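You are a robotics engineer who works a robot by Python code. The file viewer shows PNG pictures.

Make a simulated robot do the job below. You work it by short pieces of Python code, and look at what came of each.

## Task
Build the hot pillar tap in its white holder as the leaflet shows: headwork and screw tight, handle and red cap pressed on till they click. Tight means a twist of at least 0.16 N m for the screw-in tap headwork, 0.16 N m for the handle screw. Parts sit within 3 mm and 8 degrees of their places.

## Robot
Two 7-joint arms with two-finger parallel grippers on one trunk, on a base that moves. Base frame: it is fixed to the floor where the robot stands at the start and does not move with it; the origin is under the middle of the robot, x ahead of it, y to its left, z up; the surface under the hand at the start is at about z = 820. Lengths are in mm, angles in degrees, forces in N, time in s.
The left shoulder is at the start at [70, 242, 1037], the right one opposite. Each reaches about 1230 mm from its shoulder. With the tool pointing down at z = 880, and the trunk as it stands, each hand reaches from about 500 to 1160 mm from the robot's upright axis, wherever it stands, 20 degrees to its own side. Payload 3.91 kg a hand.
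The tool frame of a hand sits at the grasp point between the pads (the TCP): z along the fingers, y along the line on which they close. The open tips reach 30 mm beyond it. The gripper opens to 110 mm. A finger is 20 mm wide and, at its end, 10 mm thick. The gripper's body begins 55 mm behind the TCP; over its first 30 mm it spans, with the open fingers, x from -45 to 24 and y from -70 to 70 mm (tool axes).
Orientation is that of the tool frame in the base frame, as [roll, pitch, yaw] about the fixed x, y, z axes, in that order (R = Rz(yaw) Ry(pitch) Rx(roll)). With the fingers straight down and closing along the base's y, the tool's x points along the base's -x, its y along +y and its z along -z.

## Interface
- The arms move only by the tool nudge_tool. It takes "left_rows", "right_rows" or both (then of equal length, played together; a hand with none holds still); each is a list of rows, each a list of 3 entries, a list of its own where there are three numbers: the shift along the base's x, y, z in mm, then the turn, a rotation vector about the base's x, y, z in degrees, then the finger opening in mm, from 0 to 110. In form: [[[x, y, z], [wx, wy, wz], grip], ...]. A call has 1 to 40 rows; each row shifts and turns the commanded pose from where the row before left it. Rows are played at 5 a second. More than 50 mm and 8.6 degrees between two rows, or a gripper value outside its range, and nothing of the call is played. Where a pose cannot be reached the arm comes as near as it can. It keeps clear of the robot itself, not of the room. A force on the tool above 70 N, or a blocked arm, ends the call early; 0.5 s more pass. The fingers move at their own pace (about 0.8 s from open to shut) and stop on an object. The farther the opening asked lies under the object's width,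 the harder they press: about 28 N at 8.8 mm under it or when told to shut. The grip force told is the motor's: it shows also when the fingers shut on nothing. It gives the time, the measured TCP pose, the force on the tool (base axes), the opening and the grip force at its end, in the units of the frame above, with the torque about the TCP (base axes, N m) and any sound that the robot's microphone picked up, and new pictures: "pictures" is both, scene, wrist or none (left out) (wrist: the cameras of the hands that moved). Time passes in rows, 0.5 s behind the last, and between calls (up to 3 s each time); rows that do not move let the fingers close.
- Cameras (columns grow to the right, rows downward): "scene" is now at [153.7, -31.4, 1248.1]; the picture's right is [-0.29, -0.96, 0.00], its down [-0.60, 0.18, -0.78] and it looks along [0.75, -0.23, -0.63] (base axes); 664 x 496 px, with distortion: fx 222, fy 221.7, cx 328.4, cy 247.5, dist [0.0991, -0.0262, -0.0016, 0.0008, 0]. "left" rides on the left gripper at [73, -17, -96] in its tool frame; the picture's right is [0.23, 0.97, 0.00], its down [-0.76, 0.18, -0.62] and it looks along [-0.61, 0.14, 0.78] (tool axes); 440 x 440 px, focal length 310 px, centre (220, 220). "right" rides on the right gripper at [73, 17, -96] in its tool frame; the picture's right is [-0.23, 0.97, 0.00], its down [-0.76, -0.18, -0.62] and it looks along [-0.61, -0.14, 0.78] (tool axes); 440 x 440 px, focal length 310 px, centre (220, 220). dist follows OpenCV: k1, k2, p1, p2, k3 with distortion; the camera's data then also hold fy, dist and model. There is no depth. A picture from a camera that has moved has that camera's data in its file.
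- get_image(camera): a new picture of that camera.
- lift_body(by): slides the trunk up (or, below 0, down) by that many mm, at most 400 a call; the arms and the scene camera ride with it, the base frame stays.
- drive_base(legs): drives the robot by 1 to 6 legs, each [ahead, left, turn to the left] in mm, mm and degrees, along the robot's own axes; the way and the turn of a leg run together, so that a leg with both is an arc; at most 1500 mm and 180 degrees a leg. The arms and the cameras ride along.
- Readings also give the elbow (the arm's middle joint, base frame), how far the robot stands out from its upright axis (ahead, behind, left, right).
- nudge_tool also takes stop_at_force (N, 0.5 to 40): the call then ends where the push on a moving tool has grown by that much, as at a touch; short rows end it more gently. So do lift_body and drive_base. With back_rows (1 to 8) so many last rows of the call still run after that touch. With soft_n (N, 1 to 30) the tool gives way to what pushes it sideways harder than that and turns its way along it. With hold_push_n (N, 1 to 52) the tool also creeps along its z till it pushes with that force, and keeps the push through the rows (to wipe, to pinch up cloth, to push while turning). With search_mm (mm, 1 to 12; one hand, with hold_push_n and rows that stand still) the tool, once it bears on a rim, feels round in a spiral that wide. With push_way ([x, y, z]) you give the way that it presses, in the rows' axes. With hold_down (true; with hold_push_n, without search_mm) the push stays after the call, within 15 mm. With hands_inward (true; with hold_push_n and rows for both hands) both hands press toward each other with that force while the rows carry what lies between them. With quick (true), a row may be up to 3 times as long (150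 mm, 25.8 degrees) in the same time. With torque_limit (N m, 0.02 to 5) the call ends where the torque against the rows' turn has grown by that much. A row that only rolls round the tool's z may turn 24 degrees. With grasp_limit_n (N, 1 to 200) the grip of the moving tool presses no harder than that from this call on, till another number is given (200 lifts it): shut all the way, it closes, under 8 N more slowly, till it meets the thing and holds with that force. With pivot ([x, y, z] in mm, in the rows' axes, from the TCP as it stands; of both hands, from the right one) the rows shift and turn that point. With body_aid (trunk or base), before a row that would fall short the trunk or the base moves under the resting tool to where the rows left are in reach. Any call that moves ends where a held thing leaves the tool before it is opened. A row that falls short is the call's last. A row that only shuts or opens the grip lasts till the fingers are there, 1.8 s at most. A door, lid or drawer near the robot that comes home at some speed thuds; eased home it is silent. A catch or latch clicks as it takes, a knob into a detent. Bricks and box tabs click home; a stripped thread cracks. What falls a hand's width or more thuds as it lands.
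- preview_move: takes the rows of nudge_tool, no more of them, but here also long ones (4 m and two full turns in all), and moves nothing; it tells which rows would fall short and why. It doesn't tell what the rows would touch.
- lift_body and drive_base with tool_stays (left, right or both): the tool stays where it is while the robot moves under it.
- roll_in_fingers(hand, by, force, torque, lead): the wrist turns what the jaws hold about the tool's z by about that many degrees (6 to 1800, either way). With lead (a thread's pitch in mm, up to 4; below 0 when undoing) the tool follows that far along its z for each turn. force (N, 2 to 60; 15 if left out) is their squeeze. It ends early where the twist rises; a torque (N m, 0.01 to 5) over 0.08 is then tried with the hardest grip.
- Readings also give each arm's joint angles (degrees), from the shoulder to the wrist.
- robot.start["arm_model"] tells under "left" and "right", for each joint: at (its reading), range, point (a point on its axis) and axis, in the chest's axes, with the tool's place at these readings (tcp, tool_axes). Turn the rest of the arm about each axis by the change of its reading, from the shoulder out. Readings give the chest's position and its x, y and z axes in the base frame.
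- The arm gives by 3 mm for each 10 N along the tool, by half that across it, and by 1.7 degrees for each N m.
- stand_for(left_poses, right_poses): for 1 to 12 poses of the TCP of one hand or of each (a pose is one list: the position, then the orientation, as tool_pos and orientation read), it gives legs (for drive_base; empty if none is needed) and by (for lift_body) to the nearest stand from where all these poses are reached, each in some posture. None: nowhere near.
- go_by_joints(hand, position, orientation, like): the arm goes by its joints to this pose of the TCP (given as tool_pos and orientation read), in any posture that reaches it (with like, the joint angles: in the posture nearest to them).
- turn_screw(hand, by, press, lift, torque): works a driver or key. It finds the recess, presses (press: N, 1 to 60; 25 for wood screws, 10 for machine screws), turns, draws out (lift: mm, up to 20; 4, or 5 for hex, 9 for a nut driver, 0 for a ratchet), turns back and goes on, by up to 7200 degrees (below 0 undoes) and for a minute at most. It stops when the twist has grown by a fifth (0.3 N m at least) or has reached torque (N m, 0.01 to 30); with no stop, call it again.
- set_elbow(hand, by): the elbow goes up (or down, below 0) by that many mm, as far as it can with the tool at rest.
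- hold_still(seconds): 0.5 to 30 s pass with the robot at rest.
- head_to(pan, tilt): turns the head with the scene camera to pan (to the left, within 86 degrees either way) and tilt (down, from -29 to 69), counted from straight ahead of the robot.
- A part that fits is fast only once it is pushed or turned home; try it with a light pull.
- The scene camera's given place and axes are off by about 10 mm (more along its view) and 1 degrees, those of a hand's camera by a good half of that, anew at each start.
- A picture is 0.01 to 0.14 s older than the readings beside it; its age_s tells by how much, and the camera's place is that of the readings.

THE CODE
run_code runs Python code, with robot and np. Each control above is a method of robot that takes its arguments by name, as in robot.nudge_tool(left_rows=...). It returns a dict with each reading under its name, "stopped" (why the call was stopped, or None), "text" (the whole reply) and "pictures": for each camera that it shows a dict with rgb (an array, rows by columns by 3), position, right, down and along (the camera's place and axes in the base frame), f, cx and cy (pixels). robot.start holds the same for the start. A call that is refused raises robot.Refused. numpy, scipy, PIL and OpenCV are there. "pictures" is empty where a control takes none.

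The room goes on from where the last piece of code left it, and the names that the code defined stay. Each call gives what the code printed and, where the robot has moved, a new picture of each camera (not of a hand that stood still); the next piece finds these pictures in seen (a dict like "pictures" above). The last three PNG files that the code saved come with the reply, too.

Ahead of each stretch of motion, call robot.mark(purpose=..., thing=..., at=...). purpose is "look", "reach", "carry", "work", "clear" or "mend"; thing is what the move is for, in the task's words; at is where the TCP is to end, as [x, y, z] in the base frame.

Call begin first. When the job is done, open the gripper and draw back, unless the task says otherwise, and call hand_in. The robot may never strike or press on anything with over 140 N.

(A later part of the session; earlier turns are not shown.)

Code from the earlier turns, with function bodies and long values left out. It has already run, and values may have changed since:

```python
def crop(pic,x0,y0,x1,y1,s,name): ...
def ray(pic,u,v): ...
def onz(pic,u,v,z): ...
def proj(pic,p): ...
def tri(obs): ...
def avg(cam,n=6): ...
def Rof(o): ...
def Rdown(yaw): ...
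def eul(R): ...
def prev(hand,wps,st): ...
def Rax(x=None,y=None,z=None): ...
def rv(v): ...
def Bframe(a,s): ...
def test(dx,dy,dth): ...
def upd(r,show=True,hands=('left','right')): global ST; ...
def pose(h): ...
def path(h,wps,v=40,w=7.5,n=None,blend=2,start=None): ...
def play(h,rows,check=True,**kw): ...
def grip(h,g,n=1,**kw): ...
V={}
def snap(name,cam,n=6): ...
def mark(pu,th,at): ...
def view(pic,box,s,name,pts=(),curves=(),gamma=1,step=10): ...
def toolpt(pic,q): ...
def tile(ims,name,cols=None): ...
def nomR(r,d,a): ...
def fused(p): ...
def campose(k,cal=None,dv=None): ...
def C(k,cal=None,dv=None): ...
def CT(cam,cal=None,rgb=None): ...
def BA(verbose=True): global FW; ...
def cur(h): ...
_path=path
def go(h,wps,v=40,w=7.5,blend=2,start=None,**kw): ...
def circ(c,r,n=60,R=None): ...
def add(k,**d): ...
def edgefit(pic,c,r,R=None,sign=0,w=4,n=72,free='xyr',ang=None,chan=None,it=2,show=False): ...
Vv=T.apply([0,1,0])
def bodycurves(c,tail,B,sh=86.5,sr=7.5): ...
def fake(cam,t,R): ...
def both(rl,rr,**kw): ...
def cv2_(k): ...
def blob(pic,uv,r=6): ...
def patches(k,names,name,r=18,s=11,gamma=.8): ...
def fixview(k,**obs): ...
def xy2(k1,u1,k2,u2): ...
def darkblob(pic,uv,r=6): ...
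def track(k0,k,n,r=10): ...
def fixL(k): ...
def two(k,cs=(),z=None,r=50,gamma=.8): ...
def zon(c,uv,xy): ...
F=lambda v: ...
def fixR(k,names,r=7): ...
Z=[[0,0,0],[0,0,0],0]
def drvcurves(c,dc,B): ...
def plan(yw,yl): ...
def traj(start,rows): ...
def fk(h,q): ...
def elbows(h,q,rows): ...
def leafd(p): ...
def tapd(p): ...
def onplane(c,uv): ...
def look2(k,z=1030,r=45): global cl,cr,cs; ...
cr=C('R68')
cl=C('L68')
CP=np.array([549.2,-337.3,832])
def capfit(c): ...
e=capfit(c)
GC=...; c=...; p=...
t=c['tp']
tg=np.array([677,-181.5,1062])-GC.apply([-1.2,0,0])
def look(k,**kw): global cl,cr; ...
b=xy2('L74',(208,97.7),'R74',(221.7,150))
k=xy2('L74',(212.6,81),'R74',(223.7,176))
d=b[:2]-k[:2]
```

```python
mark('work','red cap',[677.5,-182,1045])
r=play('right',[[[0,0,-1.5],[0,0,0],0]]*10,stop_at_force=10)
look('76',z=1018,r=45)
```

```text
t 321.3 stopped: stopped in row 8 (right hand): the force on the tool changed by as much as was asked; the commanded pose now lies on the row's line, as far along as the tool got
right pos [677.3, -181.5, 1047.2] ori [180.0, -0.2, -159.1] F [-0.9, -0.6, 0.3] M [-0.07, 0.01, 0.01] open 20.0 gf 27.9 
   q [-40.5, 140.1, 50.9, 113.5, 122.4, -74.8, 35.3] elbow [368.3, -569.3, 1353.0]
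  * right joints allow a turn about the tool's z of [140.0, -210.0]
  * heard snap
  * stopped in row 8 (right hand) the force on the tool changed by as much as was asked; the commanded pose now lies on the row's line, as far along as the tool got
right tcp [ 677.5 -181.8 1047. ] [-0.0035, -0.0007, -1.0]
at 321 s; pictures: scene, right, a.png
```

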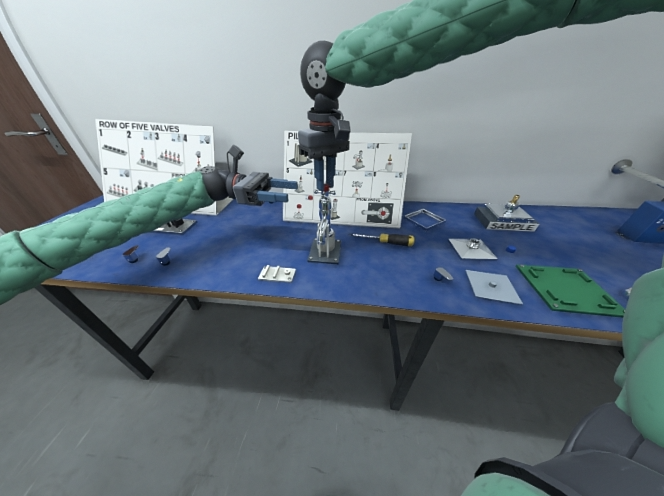

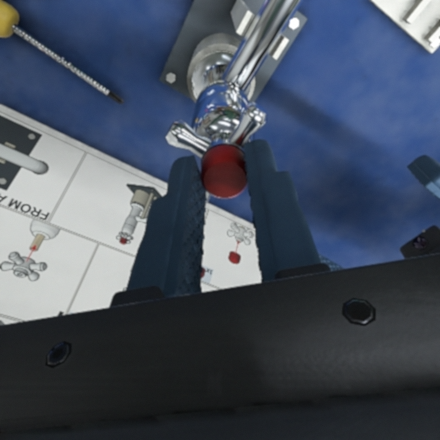

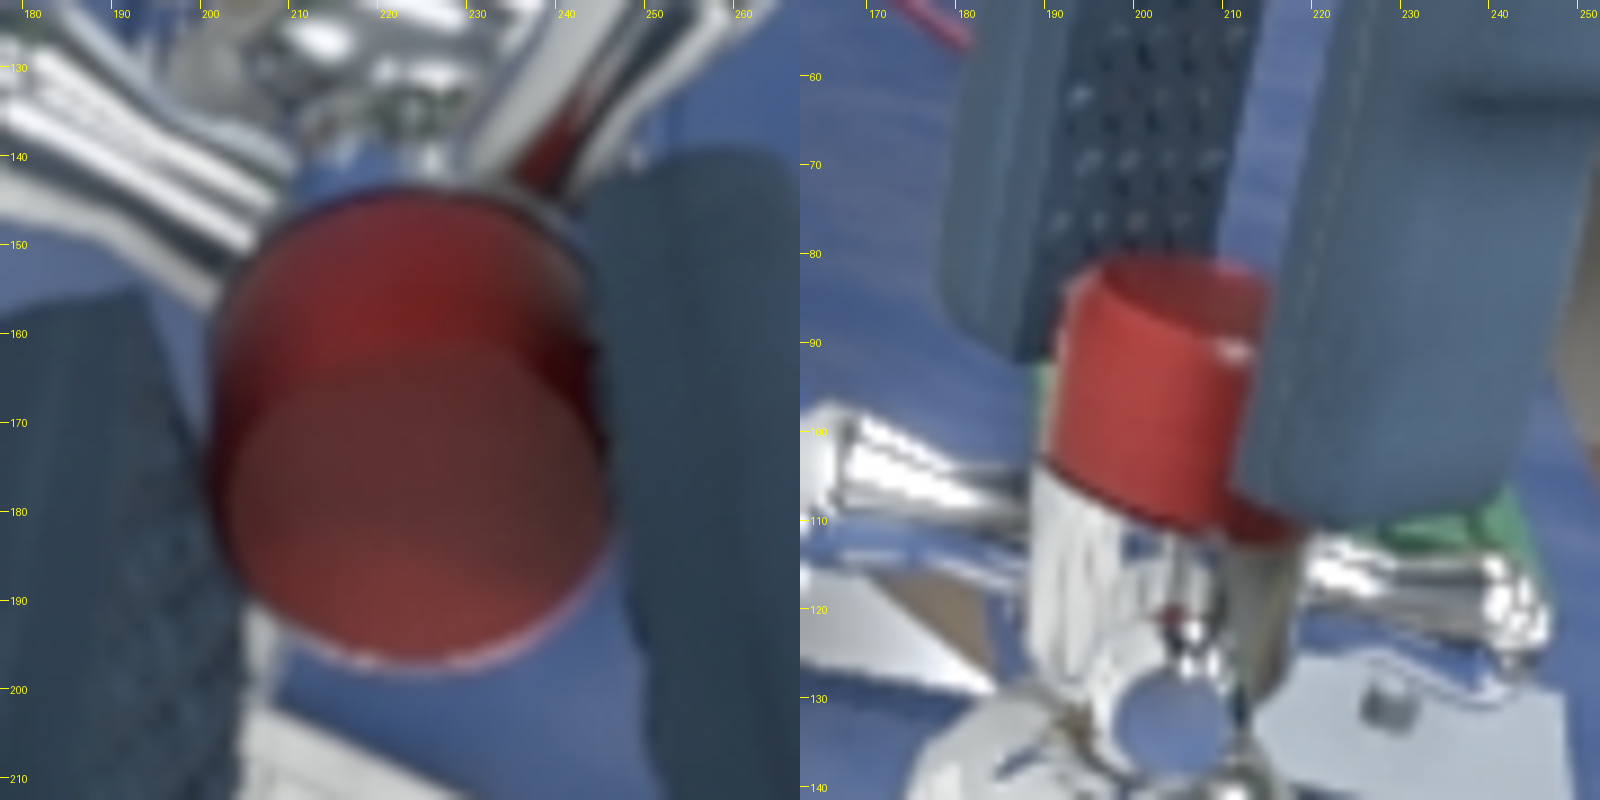

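```python
r=play('right',[[[0,0,1.5],[0,0,0],0],Z,Z,Z],check=False)
look('77',z=1018,r=45)
```

```text
t 322.1 stopped: None
right pos [677.7, -181.2, 1047.3] ori [180.0, -0.2, -159.1] F [-1.5, -0.1, -4.6] M [-0.12, 0.04, 0.04] open 20.0 gf 28.3 
   q [-40.5, 140.1, 50.9, 113.5, 122.4, -74.7, 35.3] elbow [367.1, -566.4, 1356.6]
  * left_mean force [-0.31, 0.05, -0.09]
  * right_mean force [-0.86, -0.59, -3.99]
  * right joints allow a turn about the tool's z of [140.0, -210.0]
right tcp [ 678.  -181.5 1047.2] [-0.0034, -0.0006, -1.0]
at 322 s; pictures: scene, a.png
```

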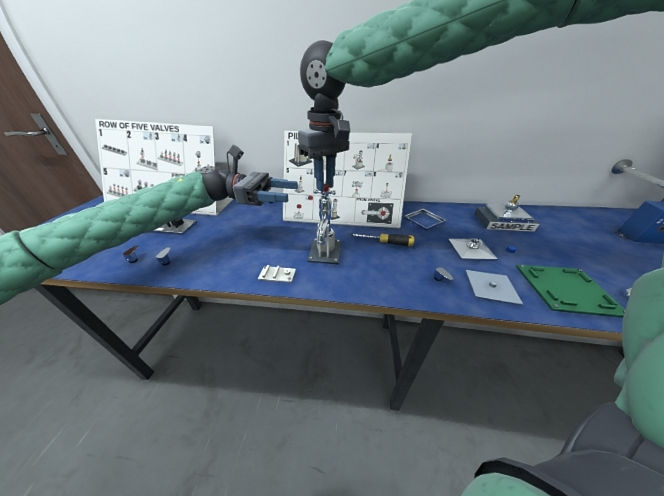

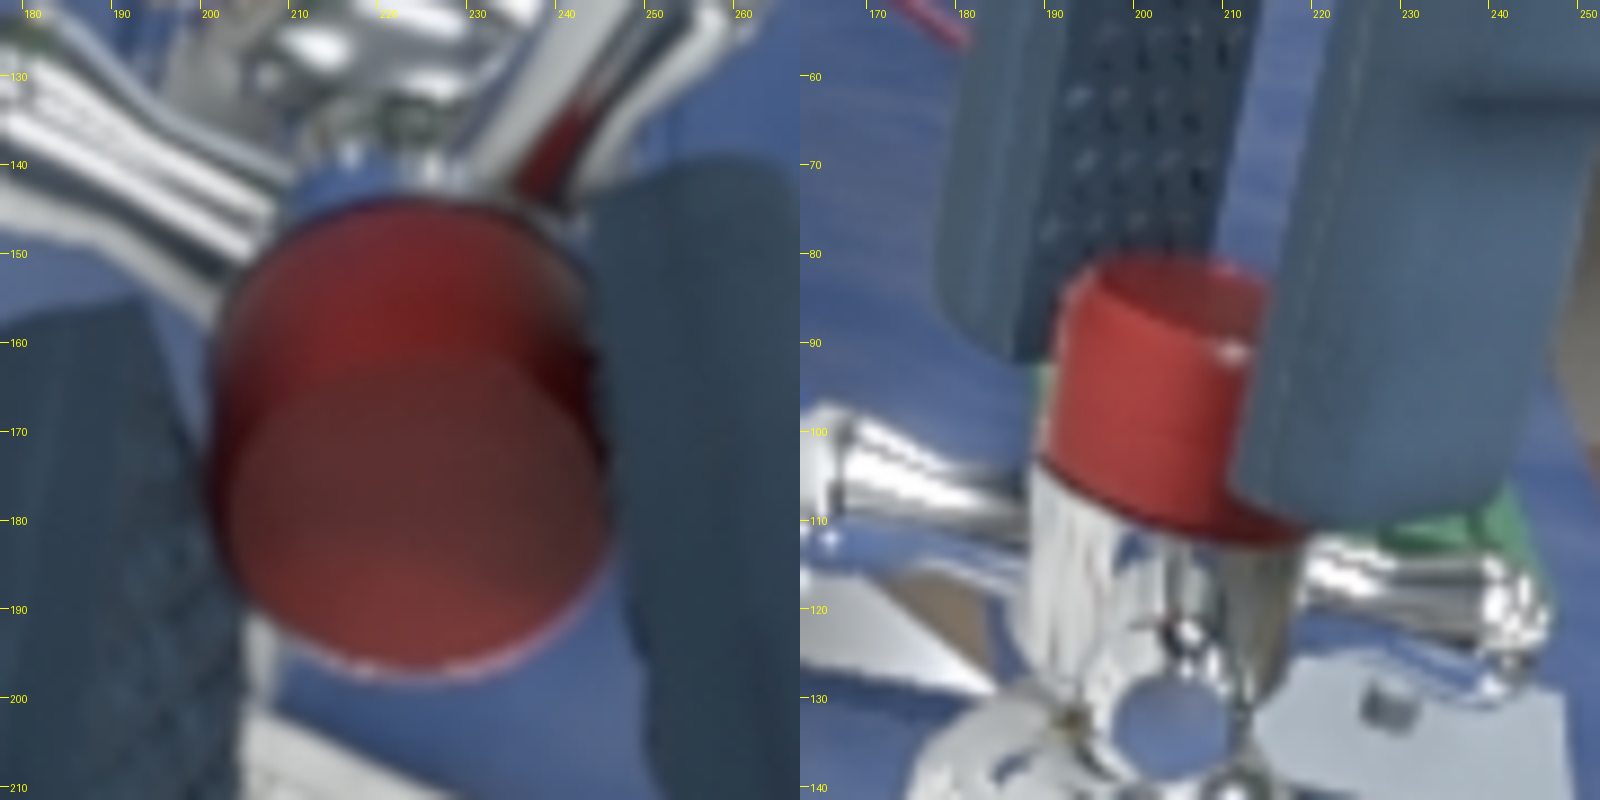

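```python
t,R=cur('right');tl,Rl=cur('left')
mark('clear','red cap',t+[0,-15,140])
play('right',[[[0,0,-1.3],[0,0,0],0],[[0,0,0],[0,0,0],60]],check=False)
rr=_path('right',[(t+[0,0,40],None,None),(t+[0,-15,140],None,90)],v=30,start=(t,R));rl=_path('left',[(tl+Vv*80+[0,0,25],None,None)],n=len(rr),start=(tl,Rl))
both(rl,rr)
snap('L78','left');snap('R78','right');snap('S78','scene')
i1=view(V['L78'],(120,50,300,280),4,'a.png');i2=view(V['R78'],(140,0,340,200),4.5,'a.png');tile([i1,i2],'a.png')
i1=view(V['S0'],(0,110,664,330),2.2,'b.png',step=50);i2=view(V['S78'],(0,110,664,330),2.2,'b.png',step=50);tile([i1,i2],'b.png',1)
```

```text
t 322.8 stopped: None
right pos [676.9, -182.0, 1048.8] ori [179.9, -0.2, -159.1] F [-0.9, -0.4, 0.6] M [0.02, 0.02, 0.02] open 60.0 gf 0.0 
   q [-40.4, 140.0, 50.9, 113.5, 122.5, -74.8, 35.3] elbow [368.5, -569.4, 1355.0]
  * right joints allow a turn about the tool's z of [140.0, -210.0]
t 325.4 stopped: None
left pos [752.9, -2.2, 1030.9] ori [77.7, -89.5, -15.6] F [-0.2, 0.0, -0.3] M [0.0, 0.0, 0.0] open 69.9 gf 0.2 
   q [79.1, 37.6, -74.9, 93.6, -12.7, 63.9, -80.1] elbow [513.3, 543.1, 967.5]
right pos [676.6, -196.3, 1188.1] ori [-180.0, 0.1, -159.2] F [-0.2, 0.3, 0.3] M [0.04, -0.03, -0.02] open 89.9 gf 0.0 
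   q [-35.0, 139.2, 56.9, 105.9, 128.7, -87.3, 31.2] elbow [331.7, -571.5, 1383.1]
  * left joints allow a turn about the tool's z of [130.0, -300.0]
  * right joints allow a turn about the tool's z of [150.0, -210.0]
at 325 s; pictures: scene, right, left, a.png, b.png
```

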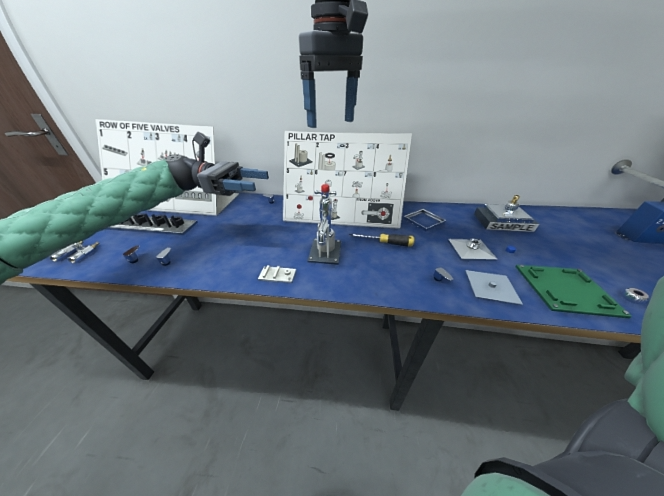

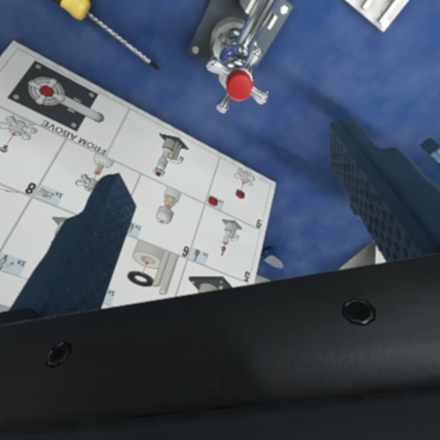

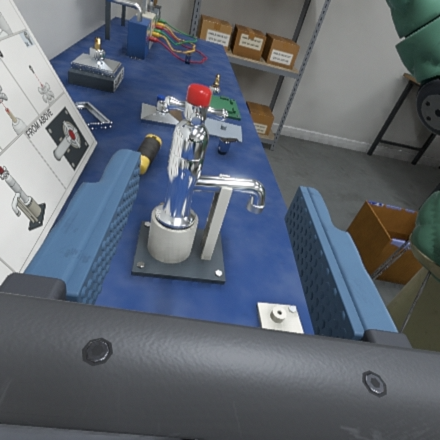

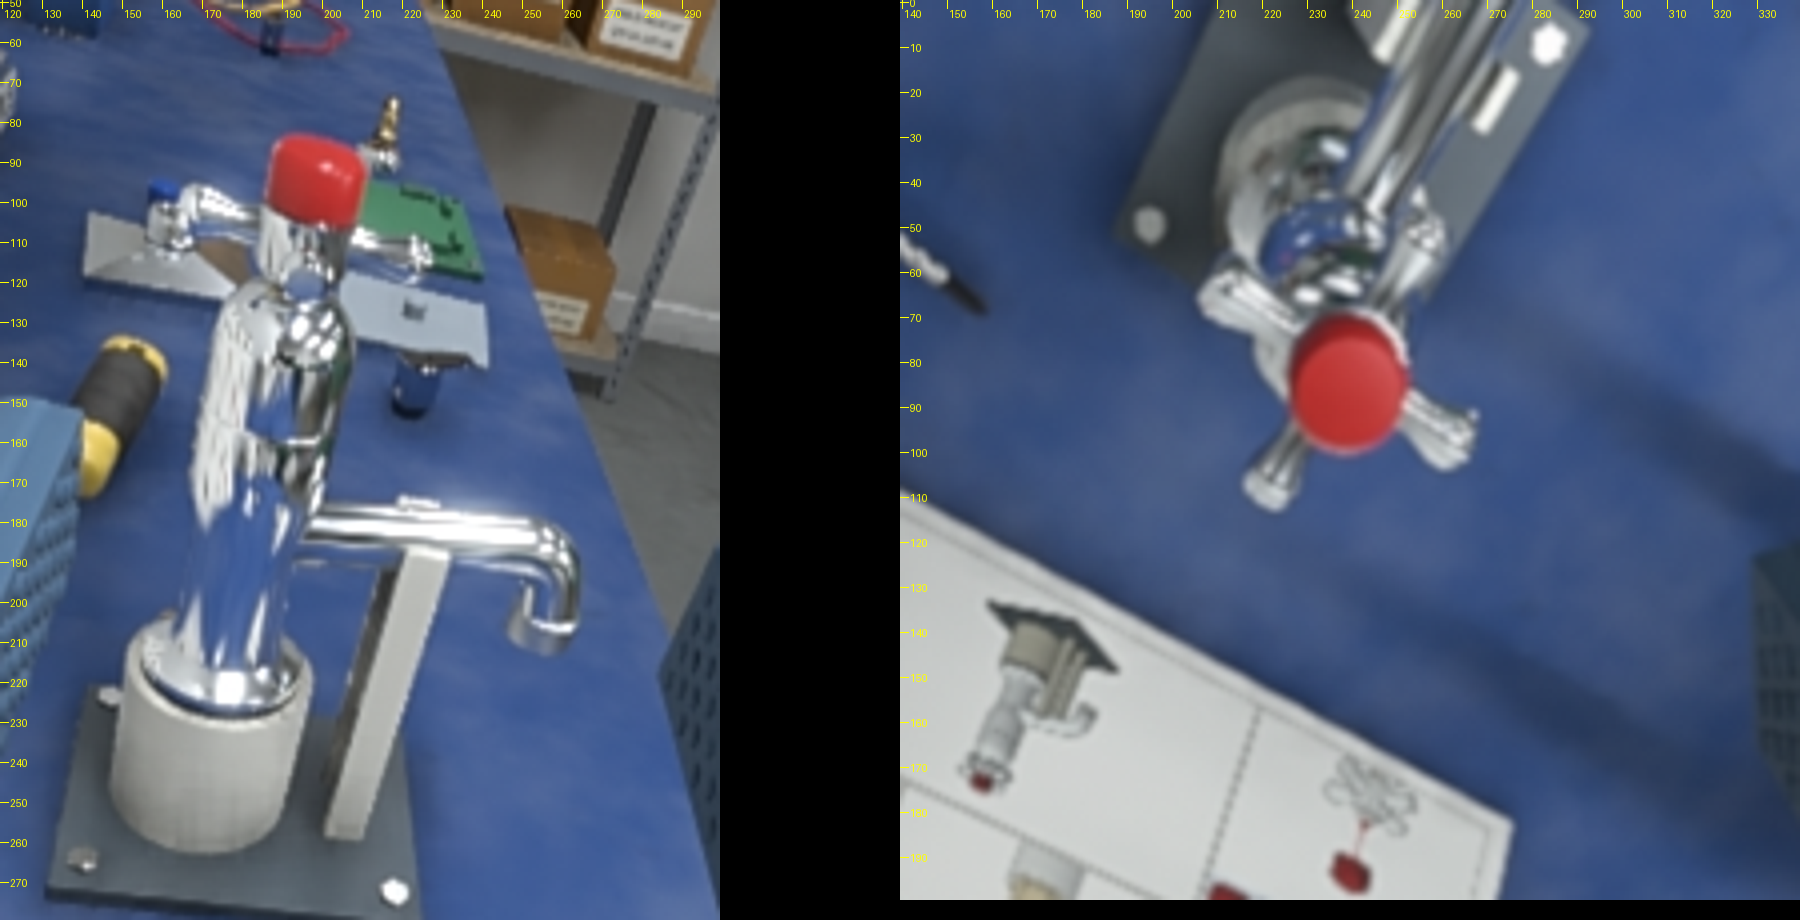

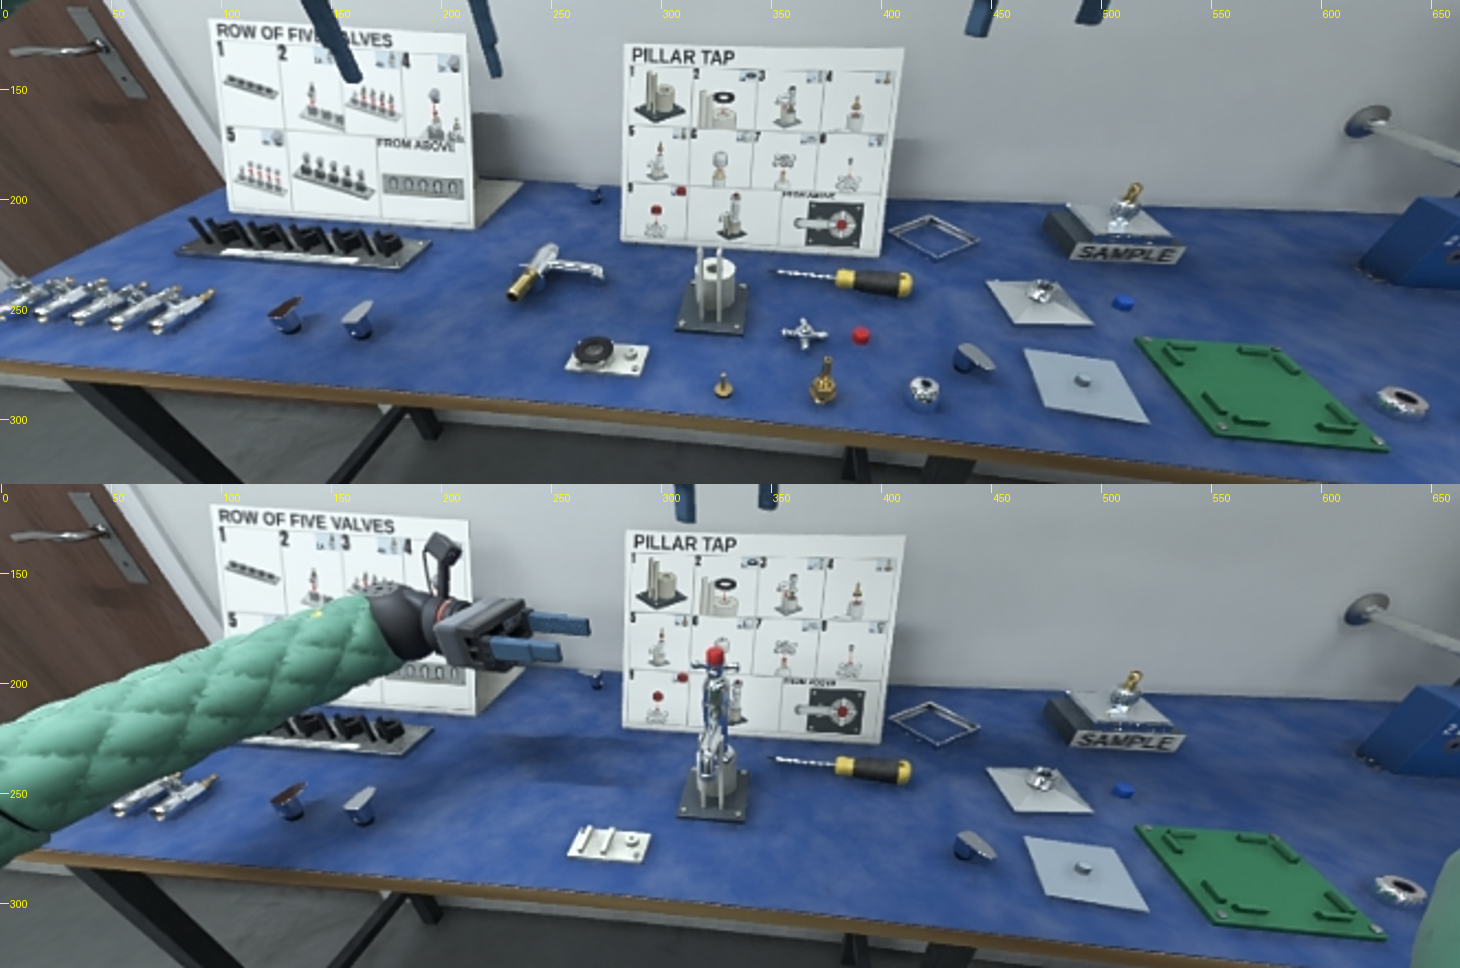

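Request:
hand_in()

```text
Handed in.
```

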